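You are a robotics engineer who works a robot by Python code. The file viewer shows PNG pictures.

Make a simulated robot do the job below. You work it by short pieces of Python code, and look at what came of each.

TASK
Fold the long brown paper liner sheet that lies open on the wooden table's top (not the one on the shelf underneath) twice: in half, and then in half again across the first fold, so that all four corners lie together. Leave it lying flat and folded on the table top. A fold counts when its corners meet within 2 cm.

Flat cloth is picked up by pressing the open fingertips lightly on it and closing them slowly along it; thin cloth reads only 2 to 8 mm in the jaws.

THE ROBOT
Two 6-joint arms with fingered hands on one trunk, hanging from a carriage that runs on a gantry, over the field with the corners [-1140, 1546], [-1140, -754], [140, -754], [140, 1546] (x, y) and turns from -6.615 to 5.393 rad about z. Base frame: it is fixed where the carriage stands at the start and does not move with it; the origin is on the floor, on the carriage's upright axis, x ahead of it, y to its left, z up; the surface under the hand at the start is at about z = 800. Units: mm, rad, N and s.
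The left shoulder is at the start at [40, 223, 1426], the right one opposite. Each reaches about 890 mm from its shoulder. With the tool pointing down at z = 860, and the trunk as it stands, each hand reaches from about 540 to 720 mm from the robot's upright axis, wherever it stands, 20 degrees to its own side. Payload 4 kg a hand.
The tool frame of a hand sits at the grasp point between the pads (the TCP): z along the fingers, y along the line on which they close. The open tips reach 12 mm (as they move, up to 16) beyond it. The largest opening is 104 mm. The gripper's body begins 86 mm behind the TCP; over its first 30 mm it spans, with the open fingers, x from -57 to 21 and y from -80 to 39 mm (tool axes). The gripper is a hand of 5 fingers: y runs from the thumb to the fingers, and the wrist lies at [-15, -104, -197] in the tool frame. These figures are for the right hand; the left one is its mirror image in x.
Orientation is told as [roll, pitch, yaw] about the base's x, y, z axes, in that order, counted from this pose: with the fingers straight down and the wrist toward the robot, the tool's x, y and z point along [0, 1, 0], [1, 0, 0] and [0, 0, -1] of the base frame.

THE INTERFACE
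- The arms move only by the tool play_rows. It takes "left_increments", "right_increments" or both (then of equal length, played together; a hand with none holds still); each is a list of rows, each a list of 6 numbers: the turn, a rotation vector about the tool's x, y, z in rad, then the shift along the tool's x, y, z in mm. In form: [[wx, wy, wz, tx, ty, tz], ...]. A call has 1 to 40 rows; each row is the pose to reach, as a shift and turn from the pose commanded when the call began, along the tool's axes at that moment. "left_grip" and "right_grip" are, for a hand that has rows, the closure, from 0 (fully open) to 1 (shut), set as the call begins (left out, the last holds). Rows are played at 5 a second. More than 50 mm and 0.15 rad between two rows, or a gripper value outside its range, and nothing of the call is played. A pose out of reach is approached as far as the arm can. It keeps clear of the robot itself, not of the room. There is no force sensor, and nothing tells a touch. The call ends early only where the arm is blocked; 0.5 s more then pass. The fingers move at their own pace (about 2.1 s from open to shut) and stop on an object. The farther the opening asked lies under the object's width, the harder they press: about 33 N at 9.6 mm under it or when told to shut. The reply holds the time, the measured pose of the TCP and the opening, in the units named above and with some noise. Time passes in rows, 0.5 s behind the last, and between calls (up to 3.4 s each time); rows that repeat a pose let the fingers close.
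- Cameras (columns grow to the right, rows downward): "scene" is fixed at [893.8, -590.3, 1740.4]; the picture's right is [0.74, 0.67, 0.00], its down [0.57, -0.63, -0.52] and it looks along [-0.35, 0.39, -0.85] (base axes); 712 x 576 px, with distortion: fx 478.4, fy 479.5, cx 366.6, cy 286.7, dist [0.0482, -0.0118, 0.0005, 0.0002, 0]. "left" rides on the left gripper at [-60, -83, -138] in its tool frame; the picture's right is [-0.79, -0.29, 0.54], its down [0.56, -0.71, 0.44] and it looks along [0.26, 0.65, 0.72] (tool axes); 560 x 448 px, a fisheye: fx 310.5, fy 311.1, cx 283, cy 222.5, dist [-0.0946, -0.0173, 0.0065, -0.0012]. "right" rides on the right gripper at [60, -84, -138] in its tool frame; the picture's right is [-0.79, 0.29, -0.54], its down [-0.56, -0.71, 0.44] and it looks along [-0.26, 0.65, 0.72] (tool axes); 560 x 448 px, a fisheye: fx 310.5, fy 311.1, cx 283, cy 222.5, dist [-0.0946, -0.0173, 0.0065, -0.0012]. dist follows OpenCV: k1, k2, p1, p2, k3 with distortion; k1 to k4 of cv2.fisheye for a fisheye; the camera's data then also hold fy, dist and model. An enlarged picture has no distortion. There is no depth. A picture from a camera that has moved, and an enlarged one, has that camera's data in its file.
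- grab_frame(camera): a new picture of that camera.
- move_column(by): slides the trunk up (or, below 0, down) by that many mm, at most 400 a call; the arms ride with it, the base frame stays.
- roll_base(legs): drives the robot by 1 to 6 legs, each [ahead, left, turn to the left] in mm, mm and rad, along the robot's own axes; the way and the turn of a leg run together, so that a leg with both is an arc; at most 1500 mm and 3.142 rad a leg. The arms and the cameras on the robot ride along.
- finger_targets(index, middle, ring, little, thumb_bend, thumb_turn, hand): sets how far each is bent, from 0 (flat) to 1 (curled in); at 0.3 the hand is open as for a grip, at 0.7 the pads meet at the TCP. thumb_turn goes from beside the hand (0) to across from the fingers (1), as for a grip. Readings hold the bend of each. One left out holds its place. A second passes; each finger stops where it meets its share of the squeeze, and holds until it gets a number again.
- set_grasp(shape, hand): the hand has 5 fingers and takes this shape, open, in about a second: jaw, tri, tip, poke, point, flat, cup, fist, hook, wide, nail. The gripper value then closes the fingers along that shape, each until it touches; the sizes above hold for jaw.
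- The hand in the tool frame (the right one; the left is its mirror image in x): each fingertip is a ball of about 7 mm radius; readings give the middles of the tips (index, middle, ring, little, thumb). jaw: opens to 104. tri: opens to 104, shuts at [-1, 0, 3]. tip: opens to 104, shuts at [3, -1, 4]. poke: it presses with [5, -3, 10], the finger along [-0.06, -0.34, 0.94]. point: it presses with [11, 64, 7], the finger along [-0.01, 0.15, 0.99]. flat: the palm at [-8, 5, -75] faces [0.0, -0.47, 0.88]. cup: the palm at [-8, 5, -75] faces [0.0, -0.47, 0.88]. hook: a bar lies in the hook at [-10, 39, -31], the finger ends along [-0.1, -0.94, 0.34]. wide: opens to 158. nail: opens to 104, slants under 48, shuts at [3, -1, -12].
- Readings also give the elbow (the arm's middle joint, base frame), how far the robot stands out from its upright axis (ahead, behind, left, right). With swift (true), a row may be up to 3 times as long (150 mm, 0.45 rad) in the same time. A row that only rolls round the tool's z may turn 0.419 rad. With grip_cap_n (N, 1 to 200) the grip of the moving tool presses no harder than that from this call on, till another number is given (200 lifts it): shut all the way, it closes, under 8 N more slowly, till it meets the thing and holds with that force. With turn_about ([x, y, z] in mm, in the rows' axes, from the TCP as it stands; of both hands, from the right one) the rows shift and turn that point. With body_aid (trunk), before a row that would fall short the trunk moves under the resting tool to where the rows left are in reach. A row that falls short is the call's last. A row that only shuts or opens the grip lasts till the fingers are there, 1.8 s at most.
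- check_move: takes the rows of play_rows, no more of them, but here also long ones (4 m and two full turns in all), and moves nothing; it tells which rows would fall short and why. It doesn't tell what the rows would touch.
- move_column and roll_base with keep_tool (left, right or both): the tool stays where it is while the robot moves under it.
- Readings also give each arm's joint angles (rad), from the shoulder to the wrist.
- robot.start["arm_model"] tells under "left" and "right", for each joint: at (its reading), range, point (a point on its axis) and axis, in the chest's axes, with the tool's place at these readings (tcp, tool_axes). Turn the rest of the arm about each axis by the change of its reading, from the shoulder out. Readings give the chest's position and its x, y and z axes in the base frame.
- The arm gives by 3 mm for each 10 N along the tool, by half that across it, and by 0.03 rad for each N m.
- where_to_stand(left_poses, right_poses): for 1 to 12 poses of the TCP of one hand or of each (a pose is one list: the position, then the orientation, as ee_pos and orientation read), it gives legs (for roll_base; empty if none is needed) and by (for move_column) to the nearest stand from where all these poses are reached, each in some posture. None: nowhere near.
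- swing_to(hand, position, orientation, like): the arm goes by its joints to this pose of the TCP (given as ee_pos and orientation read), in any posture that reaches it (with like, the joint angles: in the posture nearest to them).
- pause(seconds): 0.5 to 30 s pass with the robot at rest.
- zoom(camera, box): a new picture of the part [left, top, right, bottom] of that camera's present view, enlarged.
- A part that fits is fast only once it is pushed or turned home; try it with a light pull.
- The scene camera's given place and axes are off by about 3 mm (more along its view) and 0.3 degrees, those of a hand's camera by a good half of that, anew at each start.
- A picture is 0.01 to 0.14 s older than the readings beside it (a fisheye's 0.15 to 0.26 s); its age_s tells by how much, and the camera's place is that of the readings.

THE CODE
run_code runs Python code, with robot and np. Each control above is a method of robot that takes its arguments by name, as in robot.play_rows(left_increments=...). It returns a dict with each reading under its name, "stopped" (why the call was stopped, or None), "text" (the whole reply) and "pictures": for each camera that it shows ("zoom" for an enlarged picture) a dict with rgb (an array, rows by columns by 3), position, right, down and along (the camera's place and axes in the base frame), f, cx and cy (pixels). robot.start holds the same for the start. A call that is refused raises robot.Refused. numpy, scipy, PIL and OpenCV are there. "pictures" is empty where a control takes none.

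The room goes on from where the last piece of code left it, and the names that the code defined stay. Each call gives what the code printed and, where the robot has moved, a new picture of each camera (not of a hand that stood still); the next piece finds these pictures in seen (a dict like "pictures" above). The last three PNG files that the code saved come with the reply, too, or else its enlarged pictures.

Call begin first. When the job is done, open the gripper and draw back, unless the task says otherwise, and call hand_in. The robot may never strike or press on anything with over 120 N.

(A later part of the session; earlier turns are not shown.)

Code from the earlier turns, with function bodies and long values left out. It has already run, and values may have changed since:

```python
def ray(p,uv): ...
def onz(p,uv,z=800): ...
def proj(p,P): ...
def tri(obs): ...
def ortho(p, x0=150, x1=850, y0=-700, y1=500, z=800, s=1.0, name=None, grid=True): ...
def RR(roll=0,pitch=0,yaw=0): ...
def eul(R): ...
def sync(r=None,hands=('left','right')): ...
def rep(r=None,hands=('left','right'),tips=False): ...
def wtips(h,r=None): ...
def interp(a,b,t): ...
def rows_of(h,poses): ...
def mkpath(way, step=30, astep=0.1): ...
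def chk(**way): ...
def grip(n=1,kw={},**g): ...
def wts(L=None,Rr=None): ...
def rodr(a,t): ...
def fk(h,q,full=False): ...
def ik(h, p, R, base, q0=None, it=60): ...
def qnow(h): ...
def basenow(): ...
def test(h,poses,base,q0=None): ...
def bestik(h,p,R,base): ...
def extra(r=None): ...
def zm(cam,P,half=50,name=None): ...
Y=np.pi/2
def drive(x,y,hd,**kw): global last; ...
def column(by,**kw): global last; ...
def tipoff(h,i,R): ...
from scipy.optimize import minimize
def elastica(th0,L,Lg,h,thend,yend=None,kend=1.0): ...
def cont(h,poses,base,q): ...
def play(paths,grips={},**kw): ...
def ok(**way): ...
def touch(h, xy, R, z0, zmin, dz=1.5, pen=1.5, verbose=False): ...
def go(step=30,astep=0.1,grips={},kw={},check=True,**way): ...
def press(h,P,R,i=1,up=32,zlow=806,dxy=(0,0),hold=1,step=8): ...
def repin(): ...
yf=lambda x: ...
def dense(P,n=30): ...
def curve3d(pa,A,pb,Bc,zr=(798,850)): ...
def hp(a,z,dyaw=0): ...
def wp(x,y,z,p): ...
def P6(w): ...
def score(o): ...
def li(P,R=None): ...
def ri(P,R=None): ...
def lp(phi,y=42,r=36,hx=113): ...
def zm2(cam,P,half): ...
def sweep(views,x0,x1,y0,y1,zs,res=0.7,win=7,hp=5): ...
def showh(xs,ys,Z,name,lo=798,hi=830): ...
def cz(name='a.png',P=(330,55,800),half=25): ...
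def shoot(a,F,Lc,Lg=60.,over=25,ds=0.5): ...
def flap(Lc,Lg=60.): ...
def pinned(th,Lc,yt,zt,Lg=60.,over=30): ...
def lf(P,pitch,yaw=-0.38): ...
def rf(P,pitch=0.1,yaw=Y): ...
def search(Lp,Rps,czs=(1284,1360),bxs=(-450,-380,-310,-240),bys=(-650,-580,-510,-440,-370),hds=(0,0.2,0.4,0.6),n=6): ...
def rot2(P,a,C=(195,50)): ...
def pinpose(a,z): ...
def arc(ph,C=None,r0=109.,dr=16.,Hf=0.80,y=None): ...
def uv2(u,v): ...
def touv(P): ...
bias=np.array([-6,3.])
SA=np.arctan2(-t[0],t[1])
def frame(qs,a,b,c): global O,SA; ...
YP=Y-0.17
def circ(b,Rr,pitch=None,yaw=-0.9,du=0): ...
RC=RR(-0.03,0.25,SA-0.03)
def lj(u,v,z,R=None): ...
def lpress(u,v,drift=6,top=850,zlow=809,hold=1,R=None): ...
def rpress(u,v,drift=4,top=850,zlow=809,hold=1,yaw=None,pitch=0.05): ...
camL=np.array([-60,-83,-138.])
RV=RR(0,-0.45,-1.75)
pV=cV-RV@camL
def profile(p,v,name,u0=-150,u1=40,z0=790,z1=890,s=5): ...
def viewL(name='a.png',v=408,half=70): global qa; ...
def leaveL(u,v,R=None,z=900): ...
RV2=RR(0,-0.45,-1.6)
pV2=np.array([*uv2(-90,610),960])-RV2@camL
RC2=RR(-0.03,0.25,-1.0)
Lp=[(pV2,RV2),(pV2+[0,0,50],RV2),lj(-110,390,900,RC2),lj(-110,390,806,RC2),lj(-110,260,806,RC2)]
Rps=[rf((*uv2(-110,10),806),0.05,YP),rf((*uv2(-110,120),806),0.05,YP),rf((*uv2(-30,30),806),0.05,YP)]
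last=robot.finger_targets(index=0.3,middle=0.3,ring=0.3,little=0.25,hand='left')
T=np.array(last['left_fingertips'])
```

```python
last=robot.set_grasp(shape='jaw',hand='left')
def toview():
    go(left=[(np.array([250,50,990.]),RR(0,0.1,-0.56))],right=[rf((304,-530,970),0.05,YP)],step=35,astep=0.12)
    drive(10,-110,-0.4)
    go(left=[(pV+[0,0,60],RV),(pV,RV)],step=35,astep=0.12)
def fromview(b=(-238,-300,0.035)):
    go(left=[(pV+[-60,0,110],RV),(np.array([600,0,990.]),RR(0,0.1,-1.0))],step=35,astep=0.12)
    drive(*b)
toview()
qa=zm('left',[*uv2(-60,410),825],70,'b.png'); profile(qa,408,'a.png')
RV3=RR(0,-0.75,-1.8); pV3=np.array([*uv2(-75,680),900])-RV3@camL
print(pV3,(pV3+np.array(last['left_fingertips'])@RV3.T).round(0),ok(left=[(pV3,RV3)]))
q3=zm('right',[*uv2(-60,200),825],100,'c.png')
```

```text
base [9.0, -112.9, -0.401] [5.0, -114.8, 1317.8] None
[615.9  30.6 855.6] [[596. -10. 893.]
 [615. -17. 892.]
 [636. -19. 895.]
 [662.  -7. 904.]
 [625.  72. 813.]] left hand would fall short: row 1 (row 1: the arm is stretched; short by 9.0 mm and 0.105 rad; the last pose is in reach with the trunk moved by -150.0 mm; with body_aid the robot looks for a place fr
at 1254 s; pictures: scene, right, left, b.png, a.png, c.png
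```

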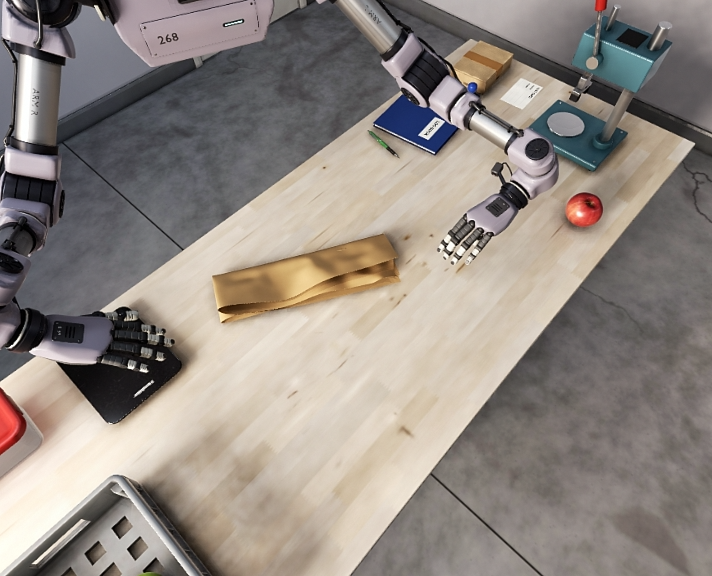

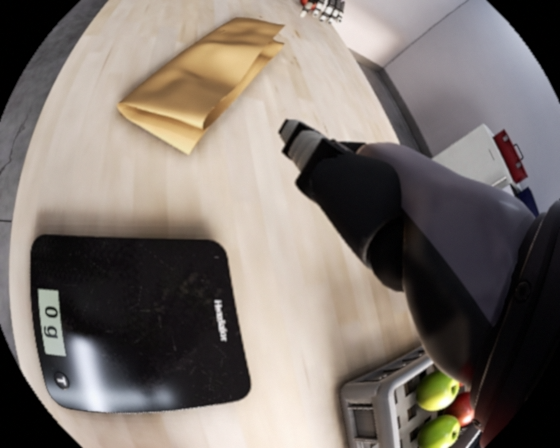

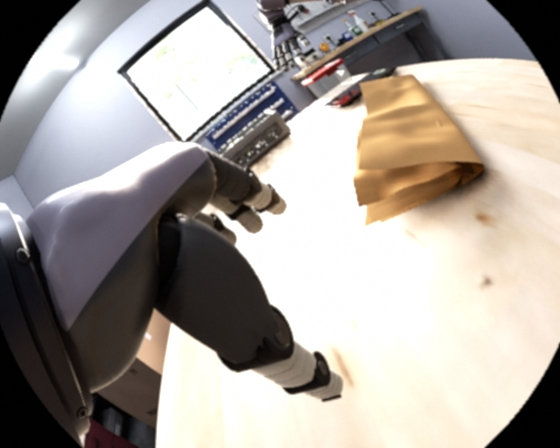

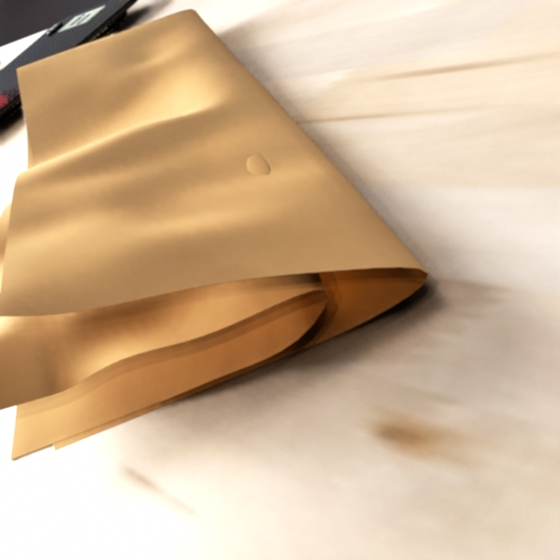

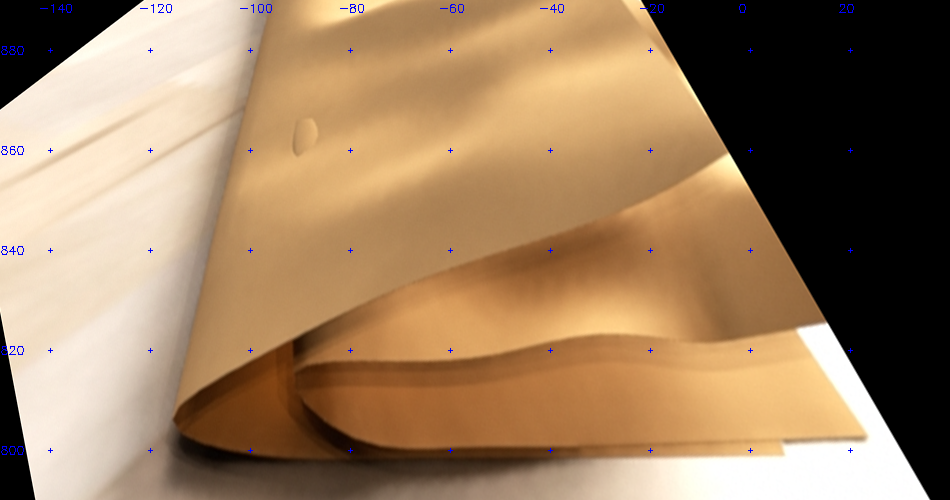

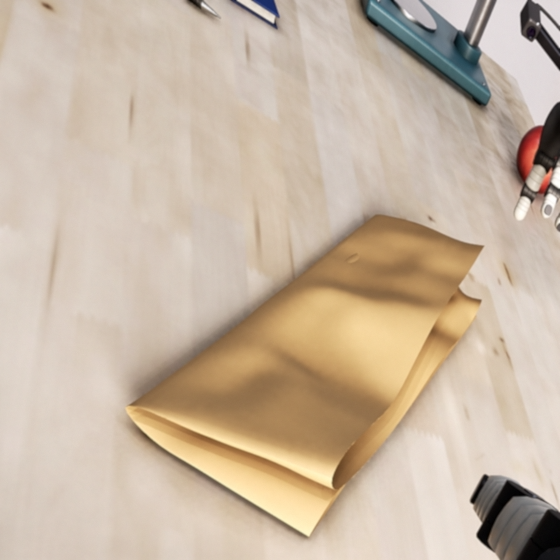

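```python
qs=zm('scene',[*uv2(-40,205),820],105,'a.png')
w=[rf((*uv2(120,60),930),0.0,Y+0.2)]
print(ok(right=w))
w=[rf((*uv2(150,120),900),-0.1,Y+0.1)]
print(ok(right=w))
for u,v,z,pi_,ya in ((200,200,900,-0.1,Y+0.3),(220,160,900,-0.1,Y+0.2),(200,120,900,-0.1,Y+0.1),(180,80,900,-0.1,Y)):
    w=[rf((*uv2(u,v),960),pi_,ya),rf((*uv2(u,v),z),pi_,ya)]; t=ok(right=w); print(u,v,t[:100])
    if 'every' in t: go(right=w); break
q3=zm('right',[*uv2(-30,205),825],130,'c.png')
print(touv(q3['position']),q3['position'])
```

```text
right hand would fall short: row 1 (row 1: joint 5 at its end (1 is at the shoulder); short by 112.0 mm and 0.506 rad; the last pose is in reach with the trunk moved by -50.0 mm; with body_aid the rob
right hand would fall short: row 1 (row 1: the arm is stretched; short by 59.0 mm and 0.175 rad; the last pose is in reach with the trunk moved by -250.0 mm; with body_aid the robot looks for a place 
200 200 right hand would fall short: row 1, 2 (row 1: the arm is stretched; short by 143.0 mm and 0.384 rad;
220 160 right hand would fall short: row 1, 2 (row 1: the arm is stretched; short by 133.0 mm and 0.349 rad;
200 120 right hand would fall short: row 1, 2 (row 1: the arm is stretched; short by 88.0 mm and 0.244 rad; 
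180 80 right hand would fall short: row 1, 2 (row 1: the arm is stretched; short by 45.0 mm and 0.122 rad; 
[  17.4 -250.1] [ 229.2 -666.1 1096.9]
at 1257 s; pictures: scene, a.png, c.png
```

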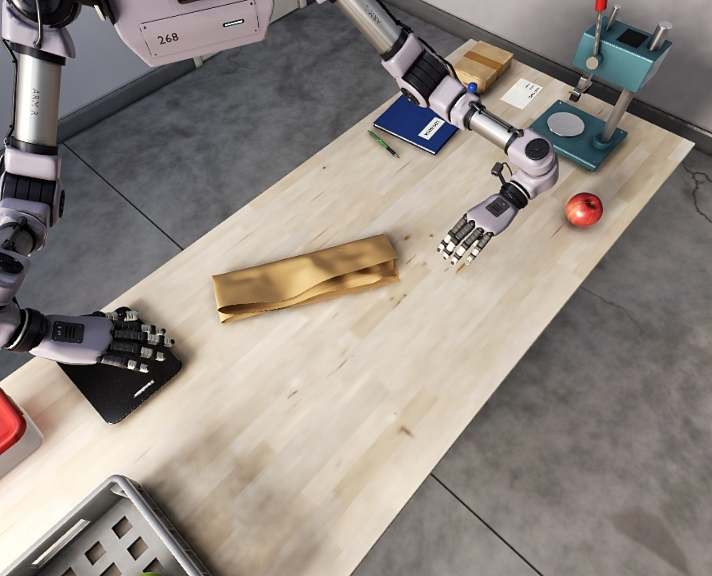

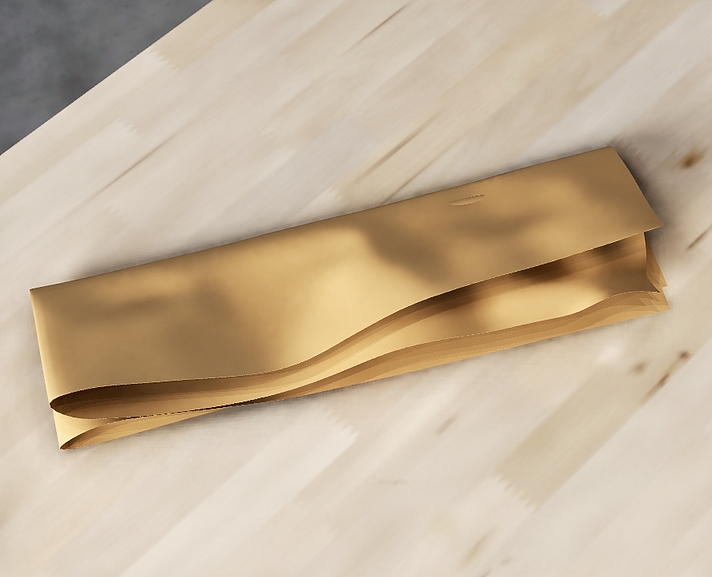

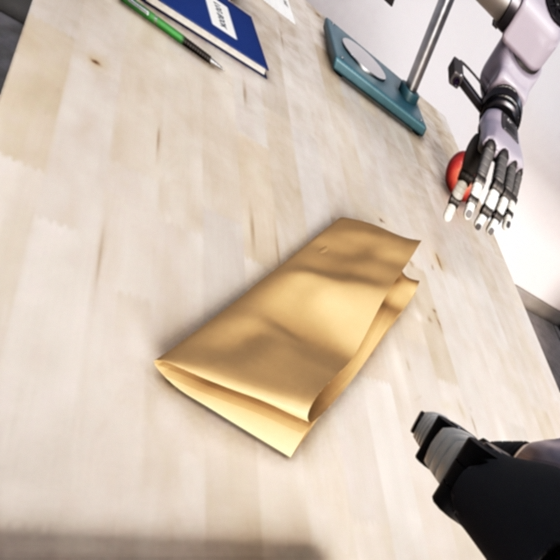

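```python
Lc=20.6; Kh=16000.; TY=np.radians(55)
def chain(th,rest,pins=(),caps=(),K=Kh):
    # 12 cells; cell 0 starts at far edge (0,0) heading -u. th = absolute angles (0 = toward -u, rising)
    def pos(t): return np.r_[0,-np.cumsum(np.cos(t))*Lc],np.r_[0,np.cumsum(np.sin(t))*Lc]
    w=np.full(13,Lc); w[0]=w[-1]=Lc/2
    def f(t):
        u,z=pos(t); d=np.diff(t)-rest
        E=0.5*K*np.sum(d**2)+np.sum(w*z); gu=np.zeros(13); gz=w.copy()
        fl=np.r_[np.zeros(7),np.full(6,2.)]
        neg=np.minimum(z-fl,0); E+=0.5*2000*np.sum(neg**2); gz+=2000*neg
        for i,pu,pz in pins:
            if pu is not None: E+=1000*(u[i]-pu)**2; gu[i]+=2000*(u[i]-pu)
            E+=1000*(z[i]-pz)**2; gz[i]+=2000*(z[i]-pz)
        for i,pz in caps:
            e=max(z[i]-pz,0); E+=1000*e*e; gz[i]+=2000*e
        g=np.zeros(12); g[1:]+=K*d; g[:-1]-=K*d
        g+=np.cumsum(gu[::-1])[::-1][1:]*np.sin(t)*Lc+np.cumsum(gz[::-1])[::-1][1:]*np.cos(t)*Lc
        return E/1e4,g/1e4
    t=minimize(f,th,jac=True,method='L-BFGS-B',options=dict(maxiter=3000,ftol=1e-15,gtol=1e-8)).x
    u,z=pos(t); return t,u,z
def plastic(th,rest,**kw):
    for _ in range(12):
        th,u,z=chain(th,rest,**kw); d=np.diff(th)-rest; ex=np.sign(d)*np.maximum(np.abs(d)-TY,0)
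        if np.abs(ex).max()<0.005: break
        rest=rest+ex
    return th,rest,u,z
th0=np.radians([0]*6+[170]*6); r0=np.zeros(11); r0[5]=np.radians(118)
t,u,z=chain(th0,r0); print('free',np.degrees(np.diff(t)).round(),u[-1].round(),z.max().round(),z[-1].round())
for k in (2,3):
  for off in (20,25,30,35,41):
    th,rest=th0.copy(),r0.copy()
    for o_ in np.linspace(0,off,9):
        pu=-6*Lc+k*Lc+o_-1; ib=int(min(5,max(1,np.floor(-pu/Lc))))
        th,rest,u,z=plastic(th,rest,pins=[(6+k,pu,2.),(3,None,0.)],caps=[(ib,0)])
    a=np.degrees(np.diff(th)).round()
    Fz=z.max()
    t2,u2,z2=chain(th,rest)
    print(k,off,'angles',a[3:9],'h',Fz.round(),'set',np.degrees(rest).round()[3:9],'-> edge',u2[-1].round(),z2[-1].round(),'max',z2.max().round())
```

```text
free [  0.  -0.  -0.   4.  15. 141.  16.  10.   5.   2.   0.] -2.0 16.0 2.0
2 20 angles [ 19.  85. 117. -10. -29.  -2.] h 26.0 set [  0.  30. 118.   0.   0.   0.] -> edge 4.0 2.0 max 15.0
2 25 angles [ 32.  87. 108. -13. -31.  -2.] h 29.0 set [  0.  32. 118.   0.   0.   0.] -> edge 4.0 2.0 max 15.0
2 30 angles [ 45.  85. 101. -16. -33.  -3.] h 30.0 set [  0.  32. 118.   0.   0.   0.] -> edge 4.0 2.0 max 15.0
2 35 angles [ 60.  78.  96. -18. -35.  -3.] h 32.0 set [  5.  31. 118.   0.   0.   0.] -> edge 5.0 2.0 max 17.0
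2 41 angles [ 75.  66.  94. -21. -38.  -3.] h 34.0 set [ 20.  31. 118.   0.   0.   0.] -> edge 8.0 2.0 max 24.0
3 20 angles [ 46.  46. 124.  -2. -10. -26.] h 38.0 set [  0.   0. 118.   0.   0.   0.] -> edge -2.0 2.0 max 16.0
3 25 angles [ 51.  44. 120.  -4. -12. -30.] h 43.0 set [  0.   0. 118.   0.   0.   0.] -> edge -2.0 2.0 max 16.0
3 30 angles [ 55.  41. 116.  -6. -14. -32.] h 46.0 set [  0.   0. 118.   0.   0.   0.] -> edge -2.0 2.0 max 16.0
3 35 angles [ 61.  35. 114.  -7. -15. -32.] h 47.0 set [  6.   0. 118.   0.   0.   0.] -> edge -1.0 2.0 max 18.0
3 41 angles [ 66.  30. 110.  -9. -16. -32.] h 47.0 set [ 11.   0. 118.   0.   0.   0.] -> edge 1.0 2.0 max 19.0
at 1257 s; pictures: none, as the robot has not moved
```

```python
for K in (10400,16000,22000):
  for s in (85,97,105,118):
    r=np.zeros(11); r[5]=np.radians(s); t,u,z=chain(th0,r,K=K); print(K,s,np.degrees(np.diff(t)).round()[3:9],u[-1].round(),z.max().round(),z[-1].round())
for off in (15,20,25,30):
  for cap in (24,20,16,12):
    th,rest=th0.copy(),r0.copy(); k=3
    for o_ in np.linspace(0,off,6):
        pu=-6*Lc+k*Lc+o_-1
        th,rest,u,z=plastic(th,rest,pins=[(6+k,pu,2.),(2,None,0.)])
    for c in np.linspace(z.max(),cap,8):
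        th,rest,u,z=plastic(th,rest,pins=[(6+k,pu,2.),(2,None,0.)],caps=[(i,c) for i in (5,6,7,8)])
    a=np.degrees(np.diff(th)).round(); t2,u2,z2=chain(th,rest)
    print(off,cap,'angles',a[3:9],'set',np.degrees(rest).round()[3:9],'-> edge',u2[-1].round(),z2[-1].round(),'max',z2.max().round())
```

```text
10400 85 [  6.  23. 120.  25.  15.   8.] -4.0 25.0 2.0
10400 97 [  3.  20. 129.  22.  13.   6.] -3.0 21.0 2.0
10400 105 [  2.  18. 135.  20.  12.   5.] -2.0 18.0 2.0
10400 118 [  0.  15. 145.  17.   9.   3.] -1.0 13.0 2.0
16000 85 [-12. -19.  59. -19. -12.  -7.] -239.0 15.0 6.0
16000 97 [  5.  16. 122.  19.  12.   7.] -4.0 30.0 27.0
16000 105 [  6.  17. 131.  19.  12.   7.] -2.0 22.0 5.0
16000 118 [  4.  15. 141.  16.  10.   5.] -2.0 16.0 2.0
22000 85 [-1. -4. 77. -6. -4. -3.] -179.0 110.0 110.0
22000 97 [ -0.   0. 104.   5.   4.   2.] -77.0 114.0 114.0
22000 105 [  0.   8. 120.  12.   8.   4.] -21.0 70.0 70.0
22000 118 [  4.  12. 137.  14.   9.   5.] -2.0 23.0 20.0
15 24 angles [ 12.  69. 123.  -1.  -6. -16.] set [  0.  14. 118.   0.   0.   0.] -> edge 1.0 2.0 max 16.0
15 20 angles [  2.  77. 121.  -1.  -5. -13.] set [  0.  22. 118.   0.   0.   0.] -> edge 2.0 2.0 max 15.0
15 16 angles [ -0.  78. 122.  -0.  -3. -12.] set [  0.  23. 118.   0.   0.   0.] -> edge 2.0 2.0 max 15.0
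15 12 angles [-31.  75. 147.   6.  -1. -10.] set [  0.  23. 118.   0.   0.   0.] -> edge 2.0 2.0 max 15.0
20 24 angles [ 12.  84. 111.  -5.  -7. -14.] set [  0.  29. 118.   0.   0.   0.] -> edge 4.0 2.0 max 15.0
20 20 angles [  1.  92. 110.  -5.  -6. -11.] set [  0.  37. 118.   0.   0.   0.] -> edge 5.0 2.0 max 16.0
20 16 angles [ -4.  96. 110.  -5.  -5. -10.] set [  0.  41. 118.   0.   0.   0.] -> edge 6.0 2.0 max 16.0
20 12 angles [ -7.  98. 110.  -4.  -4.  -9.] set [  0.  43. 118.   0.   0.   0.] -> edge 7.0 2.0 max 16.0
25 24 angles [ 15.  95. 100.  -9.  -7. -12.] set [  0.  40. 118.   0.   0.   0.] -> edge 6.0 2.0 max 16.0
25 20 angles [  3. 105.  98.  -9.  -6.  -9.] set [  0.  50. 118.   0.   0.   0.] -> edge 8.0 2.0 max 17.0
25 16 angles [ -2. 114. 102. -20. -13.  -0.] set [  0.  59. 118.   0.   0.   0.] -> edge 10.0 2.0 max 18.0
25 12 angles [ -4. 124. 104. -44.  -0.   1.] set [  0.  69. 118.   0.   0.   0.] -> edge 12.0 2.0 max 20.0
30 24 angles [ 22. 102.  89. -13.  -8. -11.] set [  9.  47. 118.   0.   0.   0.] -> edge 9.0 2.0 max 20.0
30 20 angles [ 11. 113.  86. -13.  -7.  -8.] set [ 11.  58. 118.   0.   0.   0.] -> edge 11.0 2.0 max 21.0
30 16 angles [  2. 123.  86. -18.  -9.  -2.] set [  8.  68. 118.   0.   0.   0.] -> edge 12.0 2.0 max 20.0
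30 12 angles [ -1. 133.  87. -38.  -1.   1.] set [  8.  78. 118.   0.   0.   0.] -> edge 14.0 2.0 max 20.0
at 1257 s; pictures: none, as the robot has not moved
```

```python
go(left=[(pV+[0,0,70],RV)])
last=robot.set_grasp(shape='flat',hand='left')
last=robot.finger_targets(index=0.03,middle=0.015,ring=0.0,little=0.0,hand='left')
last=robot.finger_targets(index=0.09,middle=0.0,ring=0.0,little=0.0,hand='right')
last=robot.pause(seconds=1)
RLP=RR(0,-0.08,-1.53); RRD=RR(0,0.15,SA+Y)
def tp(h,i,u,v,z,R): return (np.array([*uv2(u,v),z])-tipoff(h,i,R),R)
def showtips(h,w):
    T=w[0]+np.array(last[h+'_fingertips'])@w[1].T; print(h,np.c_[touv(T),T[:,2]].round(1).tolist())
showtips('left',tp('left',0,-50,388,810,RLP)); showtips('right',tp('right',0,-78,325,809,RRD))
Lp=[tp('left',0,-50,440,880,RLP),tp('left',0,-50,388,808,RLP),tp('left',0,-60,385,808,RR(0,0.15,-1.9))]
Rps=[tp('right',0,-78,325,880,RRD),tp('right',0,-78,325,808,RRD),tp('right',0,-50,325,808,RRD),tp('right',0,-90,180,820,RRD)]
search(Lp,Rps,czs=(1318,),bxs=(-160,-100,-40,20),bys=(-120,-60,0,60,120,180),hds=(-0.6,-0.45,-0.3,-0.15),n=8)
```

```text
left [[-50.0, 388.0, 810.0], [-22.7, 389.0, 807.5], [-4.1, 408.9, 813.1], [3.1, 442.8, 822.5], [-92.2, 408.5, 832.6]]
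right [[-78.0, 325.0, 809.0], [-53.8, 346.0, 812.9], [-28.6, 338.0, 817.5], [-4.1, 318.6, 831.5], [-103.7, 300.3, 845.7]]
(-0.21, -0.21, -0.11, 0.18, (-40, 180, -0.45, 1318))
(-0.22, -0.16, -0.22, 0.18, (-100, 0, -0.15, 1318))
(-0.23, -0.21, -0.23, 0.06, (20, 120, -0.45, 1318))
(-0.24, -0.11, -0.24, 0.17, (-100, 60, -0.3, 1318))
(-0.24, -0.17, -0.24, 0.14, (-40, 60, -0.3, 1318))
(-0.24, -0.24, -0.24, 0.06, (20, 60, -0.3, 1318))
(-0.24, -0.16, -0.24, 0.1, (20, 180, -0.6, 1318))
(-0.25, -0.21, -0.25, 0.15, (-40, 0, -0.15, 1318))
at 1265 s; pictures: scene, left
```

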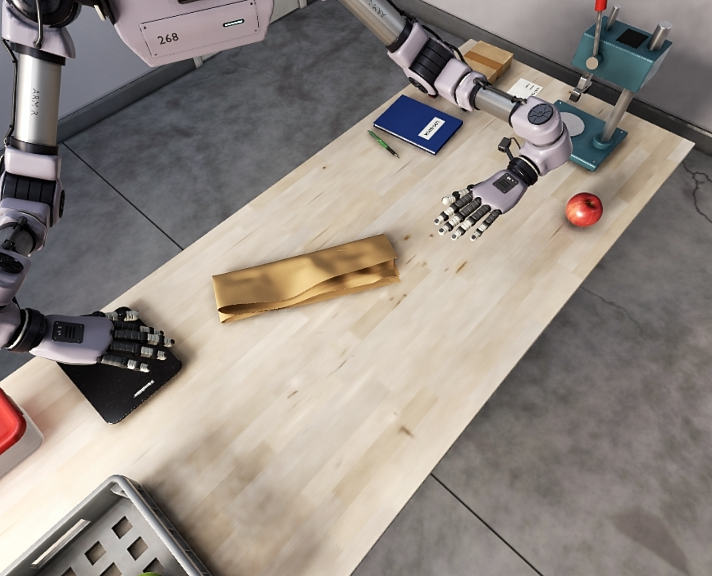

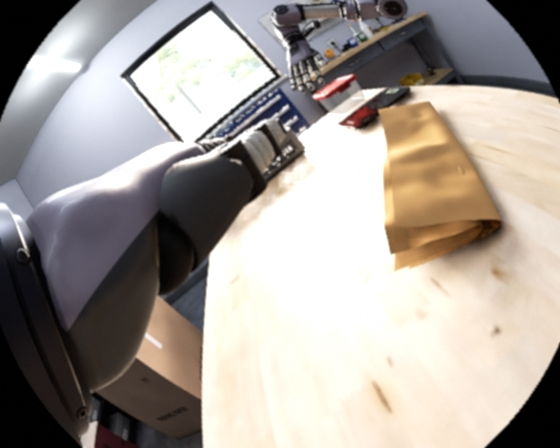

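```python
b=(-285.8,-415.8,0.036,1318)
ftl=np.array([9.9,58.9,3.0])
print(ik('left',np.array([*uv2(-100,133),830])-RC@ftl,RC,b,qnow('left'),80)[0].round(2))
print(ik('right',*rf((*uv2(-88,37),850),0.05,YP),b,qnow('right'),80)[0].round(2))
RLP=RR(0,-0.1,-1.8); RRD=RR(0,0.0,SA+Y+0.1)
showtips('left',tp('left',0,-50,390,810,RLP)); showtips('right',tp('right',0,-78,320,809,RRD))
Lp=[tp('left',0,-50,440,880,RLP),tp('left',0,-50,390,808,RLP)]
Rps=[tp('right',0,-78,320,880,RRD),tp('right',0,-78,320,808,RRD),tp('right',0,-50,320,808,RRD),tp('right',0,-90,200,820,RRD)]
search(Lp,Rps,czs=(1318,),bxs=(-130,-80,-30,20),bys=(-50,0,50,100,150,200),hds=(-0.6,-0.45,-0.3,-0.15),n=8)
```

```text
[ 0.4 -0.2  1.4 -0.  -1.5 -0.5]
[ 0.4 -0.2  1.4  0.3 -1.6 -1.2]
left [[-50.0, 390.0, 810.0], [-23.4, 383.7, 807.8], [-0.2, 398.0, 813.2], [15.7, 428.9, 822.1], [-85.3, 421.4, 831.8]]
right [[-78.0, 320.0, 809.0], [-55.9, 342.5, 816.0], [-30.0, 336.5, 819.4], [-3.5, 317.7, 830.3], [-100.6, 287.7, 841.6]]
(-0.08, -0.08, -0.04, 0.25, (-80, 100, -0.3, 1318))
(-0.08, -0.07, -0.08, 0.18, (-30, 150, -0.45, 1318))
(-0.1, -0.1, -0.1, 0.2, (-30, 0, -0.15, 1318))
(-0.11, -0.06, -0.11, 0.14, (20, 200, -0.6, 1318))
(-0.12, -0.08, -0.12, 0.11, (20, 50, -0.3, 1318))
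(-0.13, -0.13, -0.01, 0.18, (-30, 100, -0.3, 1318))
(-0.13, -0.13, -0.1, 0.16, (20, 0, -0.15, 1318))
(-0.13, -0.13, -0.03, 0.1, (20, 150, -0.45, 1318))
at 1265 s; pictures: none, as the robot has not moved
```

```python
last=robot.finger_targets(index=0.035,middle=0.005,hand='left')
drive(-65,95,-0.32)
showtips('left',tp('left',0,-50,390,810,RLP))
print(ok(left=[tp('left',0,-50,450,930,RLP),tp('left',0,-50,440,832,RLP),tp('left',0,-50,390,832,RLP),tp('left',0,-50,390,806,RLP)]))
print(ok(right=[tp('right',0,-78,320,930,RRD),tp('right',0,-78,320,806,RRD),tp('right',0,-50,320,806,RRD),tp('right',0,-90,200,820,RRD)]))
go(left=[tp('left',0,-48,450,930,RLP),tp('left',0,-48,432,832,RLP)],right=[tp('right',0,-78,230,950,RRD),tp('right',0,-78,230,930,RRD)],step=25)
qa=zm('left',[*uv2(-60,408),825],90,'b.png'); profile(qa,408,'a.png')
qs=zm('scene',[*uv2(-50,390),825],50,'c.png')
```

```text
base [-69.9, 94.2, -0.328] [-68.6, 94.8, 1318.2] None
left [[-50.0, 390.0, 810.0], [-22.9, 383.1, 808.8], [-0.2, 398.0, 813.2], [17.5, 427.3, 822.5], [-85.3, 421.4, 831.8]]
every row is in reach
every row is in reach
at 1271 s; pictures: scene, right, left, b.png, a.png, c.png
```

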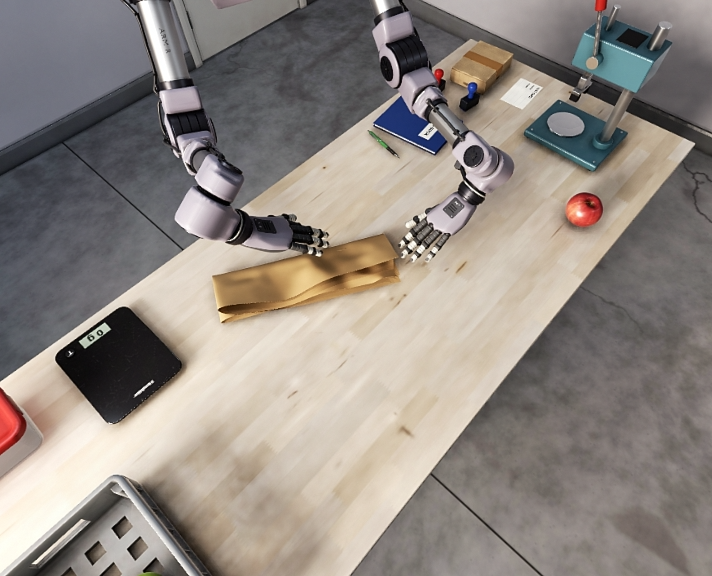

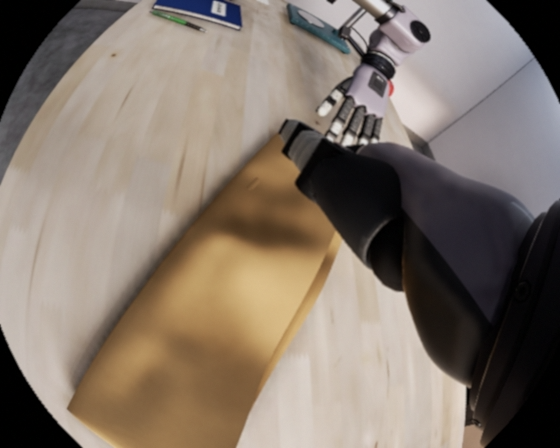

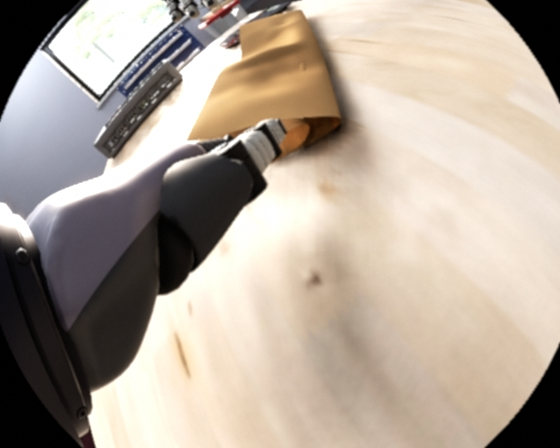

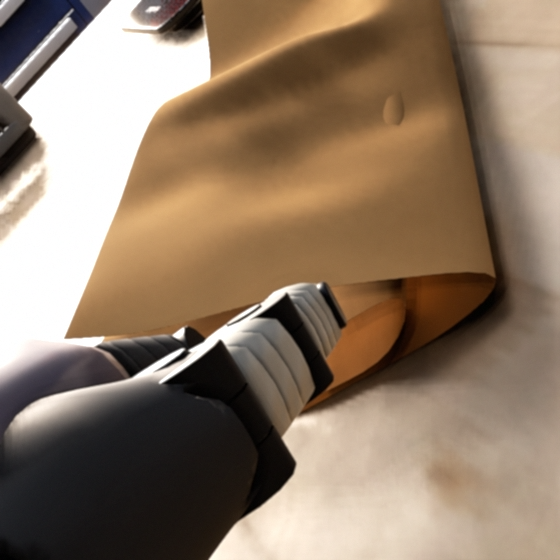

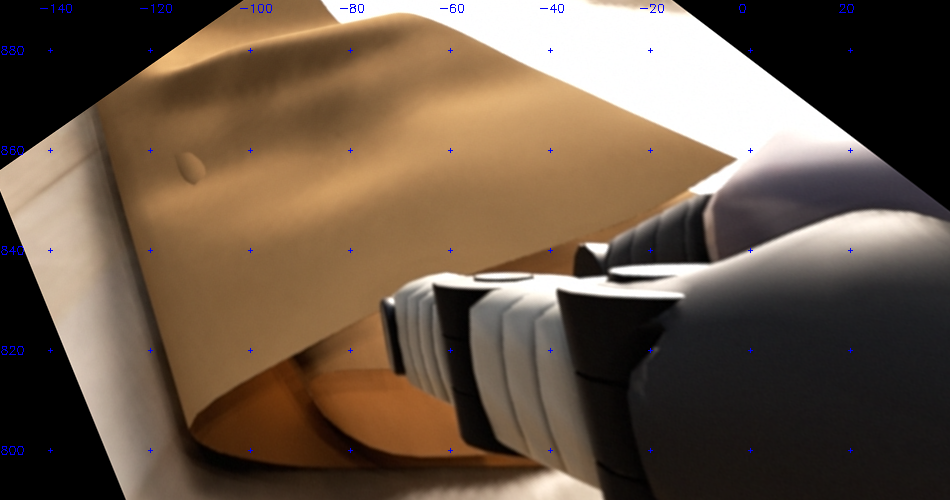

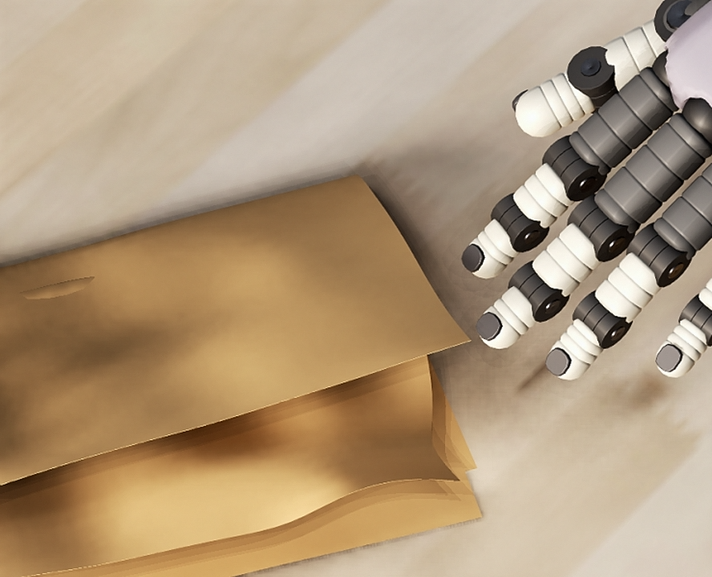

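```python
go(left=[tp('left',0,-42,425,831,RLP),tp('left',0,-42,402,829,RLP),tp('left',0,-42,393,822,RLP)],step=5)
go(left=[tp('left',0,-42,392,808,RLP)],step=3)
T=wtips('left'); print(np.c_[touv(T),T[:,2]].round(1))
qa=zm('left',[*uv2(-80,408),820],70,'b.png')
qs=zm('scene',[*uv2(-50,370),825],55,'c.png')
```

```text
[[-43.3 393.7 807.4]
 [-15.  386.3 807.3]
 [  6.4 401.5 810.5]
 [ 24.3 430.8 819.8]
 [-78.5 425.2 829.3]]
at 1275 s; pictures: scene, left, b.png, c.png
```

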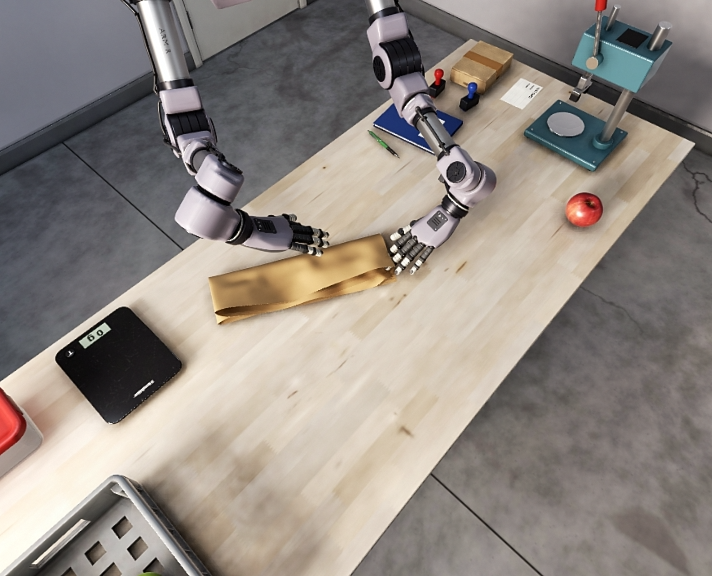

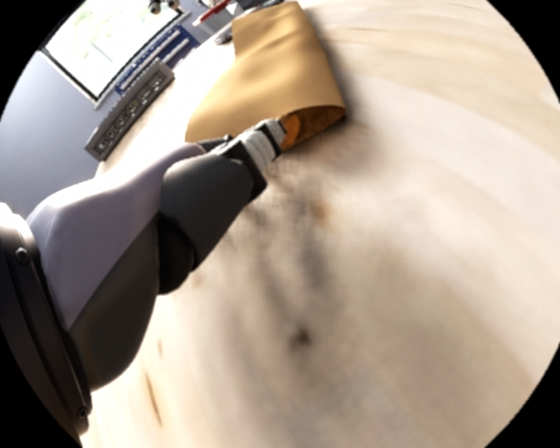

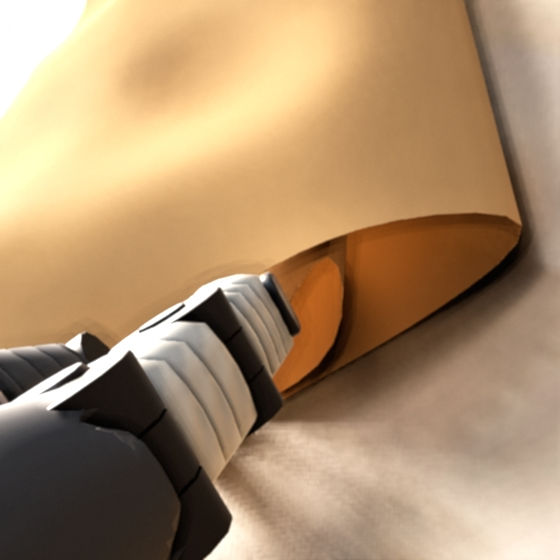

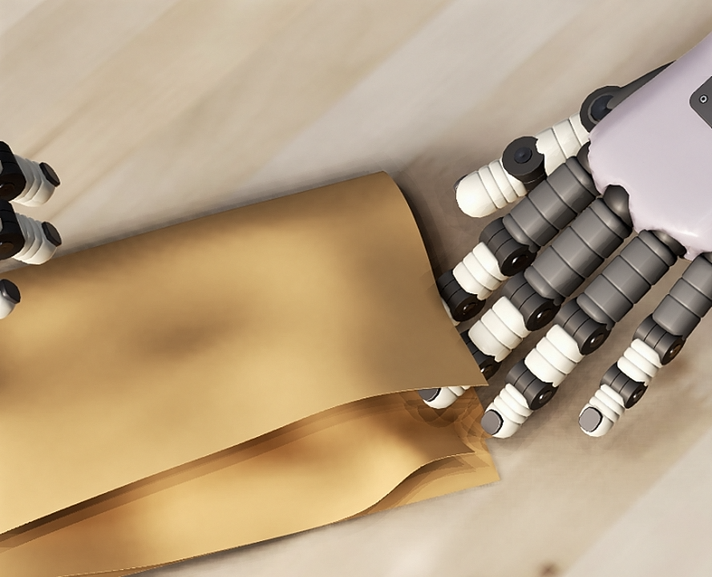

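```python
go(left=[tp('left',0,-42,392,806,RLP)],step=3)
qs=zm('scene',[*uv2(-40,205),820],115,'a.png')
qa=zm('left',[*uv2(-80,400),820],70); profile(qa,403,'b.png')
q3=zm('right',[*uv2(-110,330),815],60,'c.png')
```

```text
at 1276 s; pictures: scene, a.png, b.png, c.png
```

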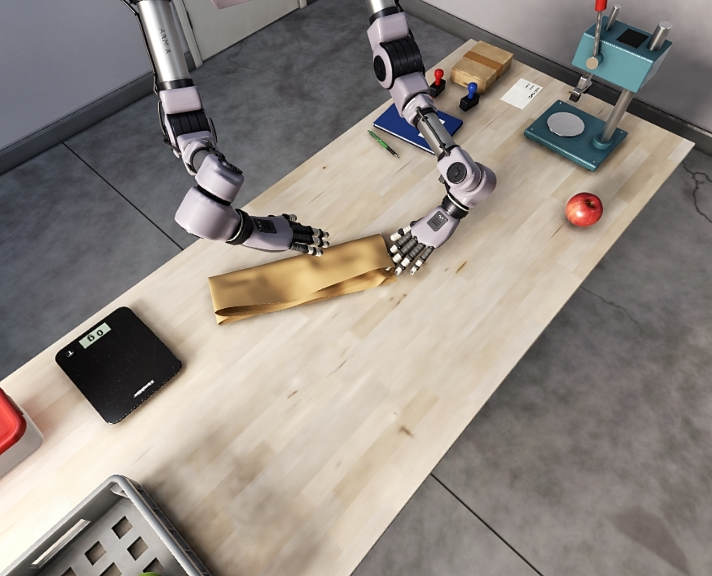

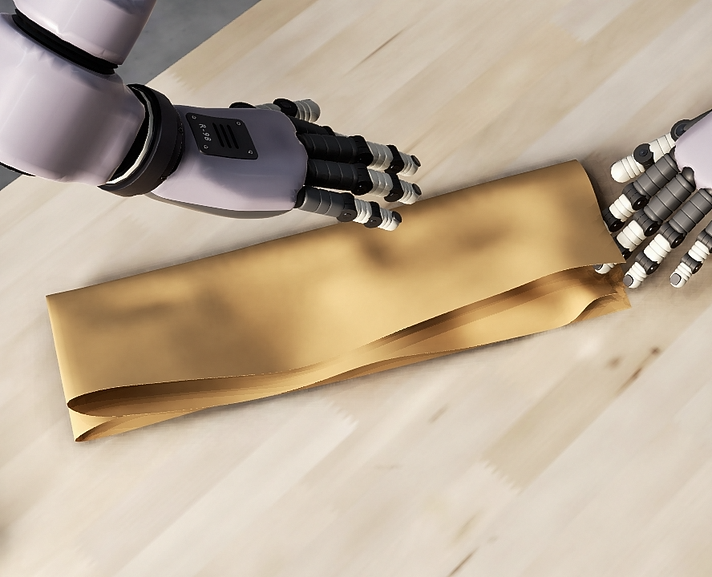

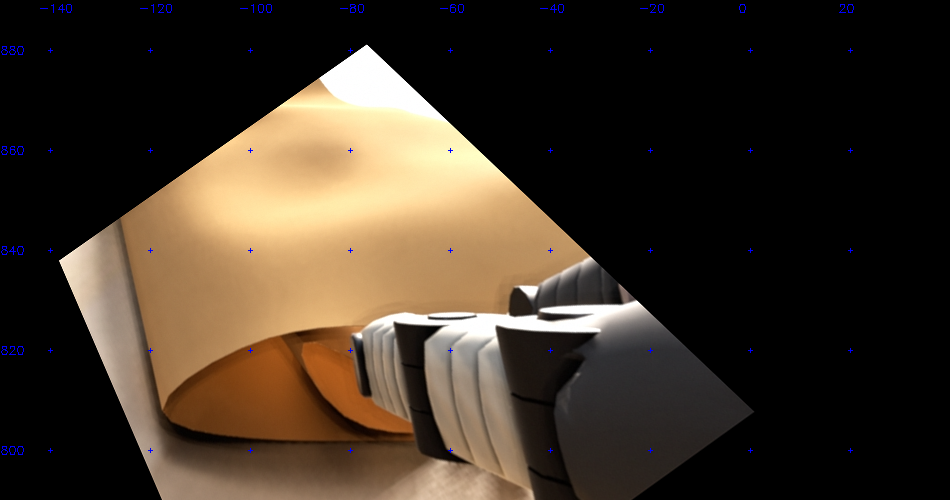

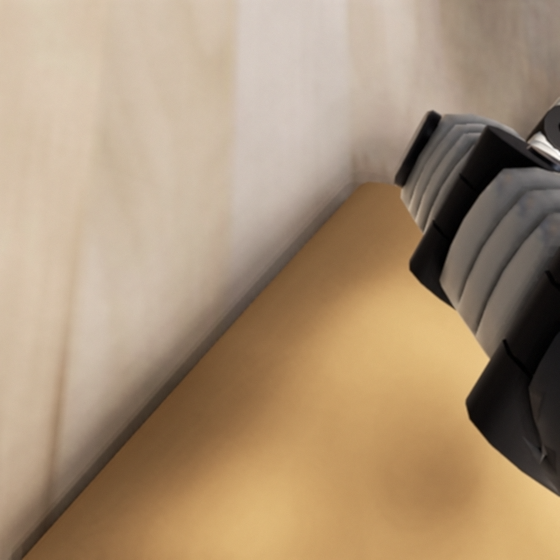

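```python
print(touv(onz(q3,[(358,184),(200,360),(25,555)],809)))
VD=322
go(right=[tp('right',0,-80,VD,900,RRD),tp('right',0,-80,VD,850,RRD)],step=20)
go(right=[tp('right',0,-77,VD,815,RRD),tp('right',0,-77,VD,807.5,RRD)],step=4)
T=wtips('right'); print(np.c_[touv(T),T[:,2]].round(1))
qa=zm('left',[*uv2(-80,380),820],90,'a.png')
go(right=[tp('right',0,-63,VD,807.5,RRD)],step=2)
T=wtips('right'); print(np.c_[touv(T),T[:,2]].round(1))
qa=zm('left',[*uv2(-80,380),820],90,'b.png')
qs=zm('scene',[*uv2(-40,205),820],115,'c.png')
```

```text
[[-117.6  396.1]
 [-118.7  296.8]
 [-119.5  219.3]]
[[-76.5 325.4 808.3]
 [-54.8 346.5 815.3]
 [-28.9 340.4 818.5]
 [ -2.4 321.5 829.1]
 [-99.6 291.8 841. ]]
[[-62.4 323.1 808.5]
 [-41.  344.9 815.2]
 [-15.  338.9 818.6]
 [ 11.5 320.1 829.4]
 [-85.6 289.9 840.5]]
at 1283 s; pictures: scene, right, a.png, b.png, c.png
```

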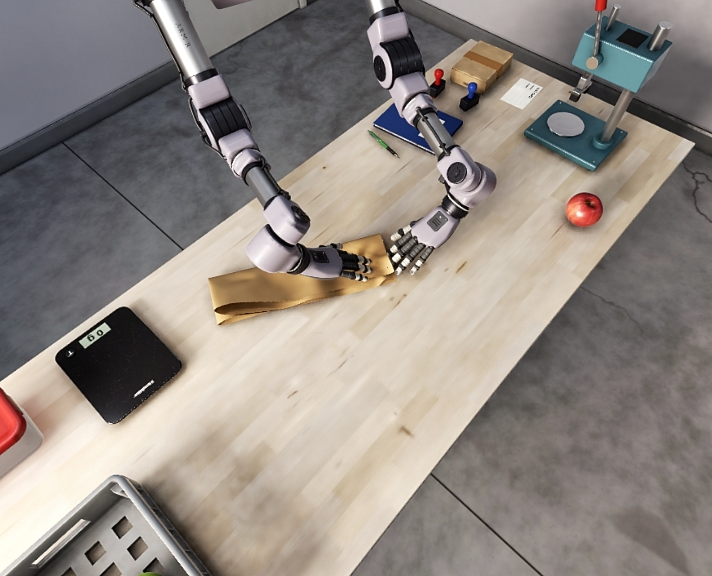

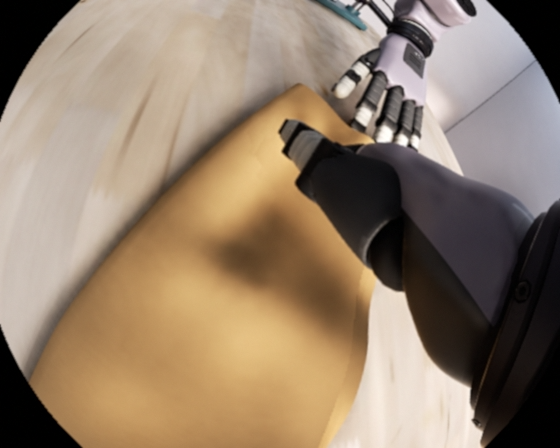

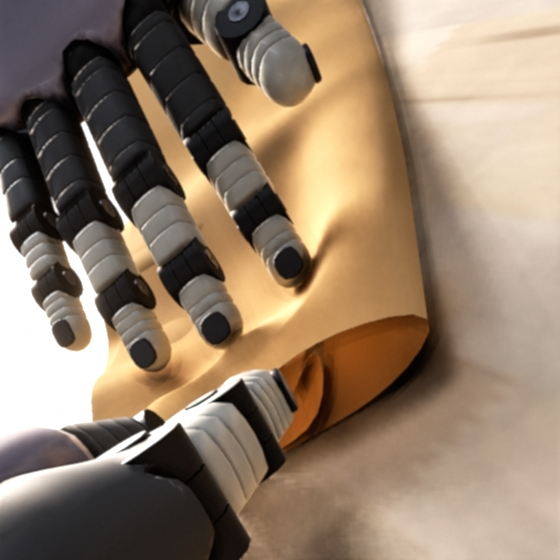

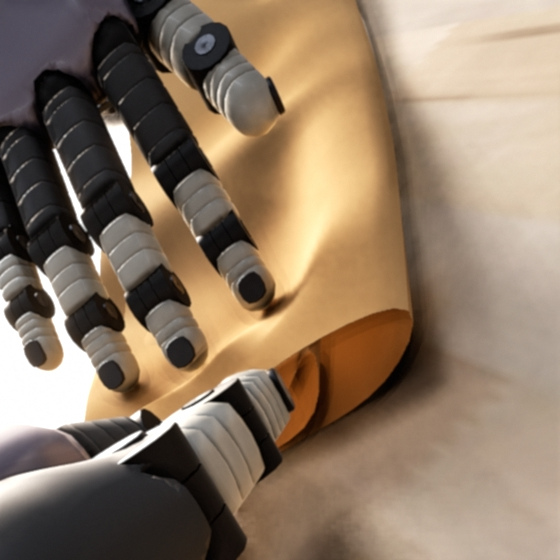

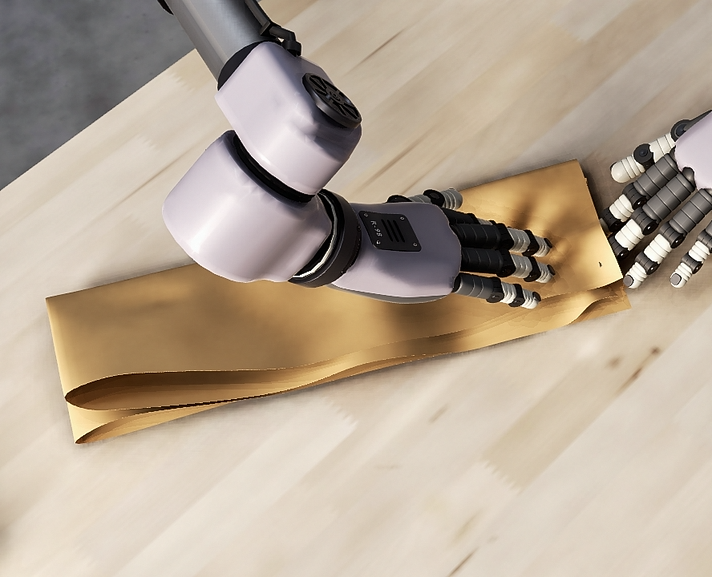

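```python
go(right=[tp('right',0,-50,VD,807.5,RRD)],step=2)
T=wtips('right'); print(np.c_[touv(T),T[:,2]].round(1))
qa=zm('left',[*uv2(-70,380),820],100,'b.png'); profile(qa,403,'a.png')
qs=zm('scene',[*uv2(-30,360),820],55,'c.png')
```

```text
[[-50.5 323.8 808.2]
 [-28.7 344.6 814.9]
 [ -2.8 338.5 818.3]
 [ 23.8 319.8 829.1]
 [-73.3 289.6 840.3]]
at 1285 s; pictures: scene, right, b.png, a.png, c.png
```

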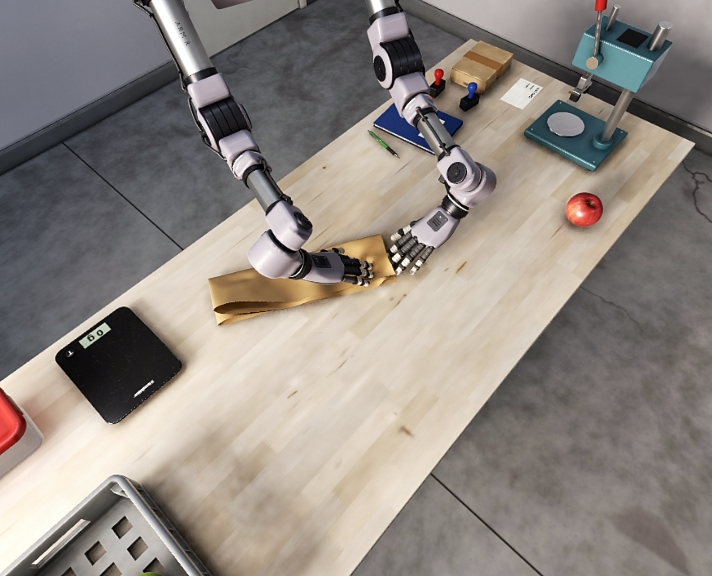

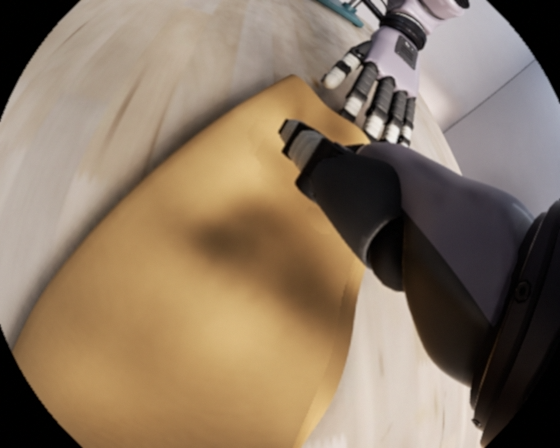

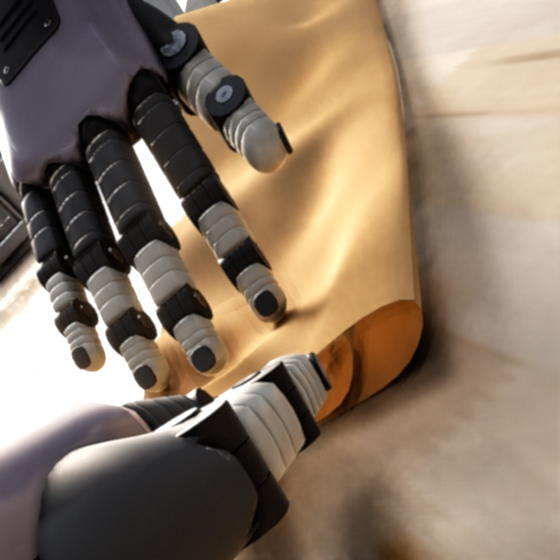

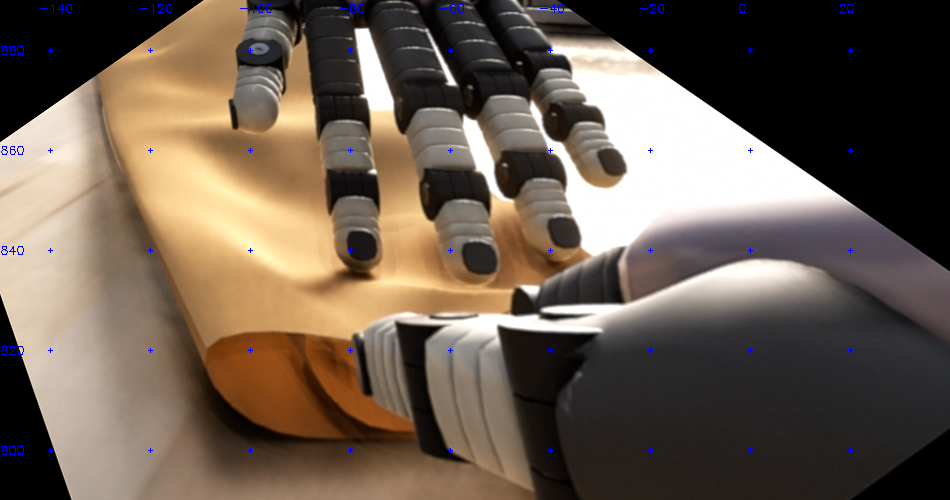

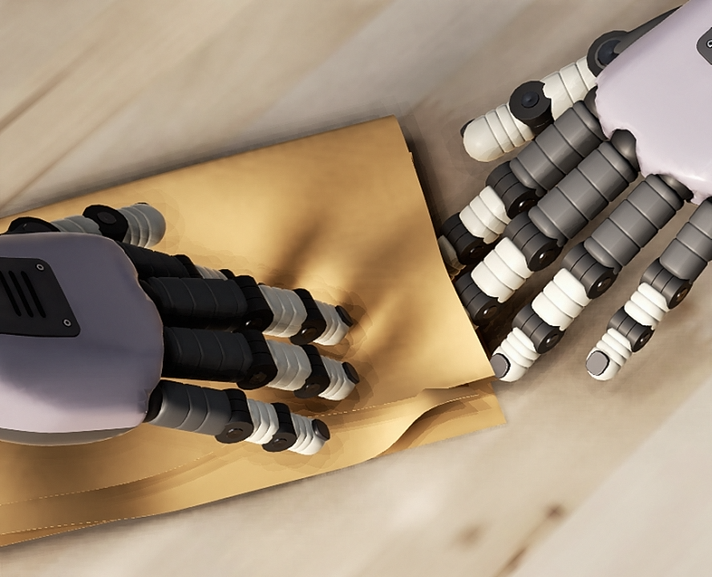

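```python
for nm,uv_,z in (('B edge',(345,410),810),('B edge',(150,490),815),('B corner',(494,376),825),('T edge',(300,487),806),('T far',(507,423),802),('apex',(396,116),821),('idx',(345,318),810)):
    print(nm,touv(onz(qs,[uv_],z)[0][:2]+bias).round(1))
```

```text
B edge [  3.5 340.8]
B edge [ 15.3 264.5]
B corner [ 16.4 391.9]
T edge [ 26.2 316. ]
T far [ 23.  395.6]
apex [-106.4  400. ]
idx [-33.7 354.1]
at 1285 s; pictures: none, as the robot has not moved
```

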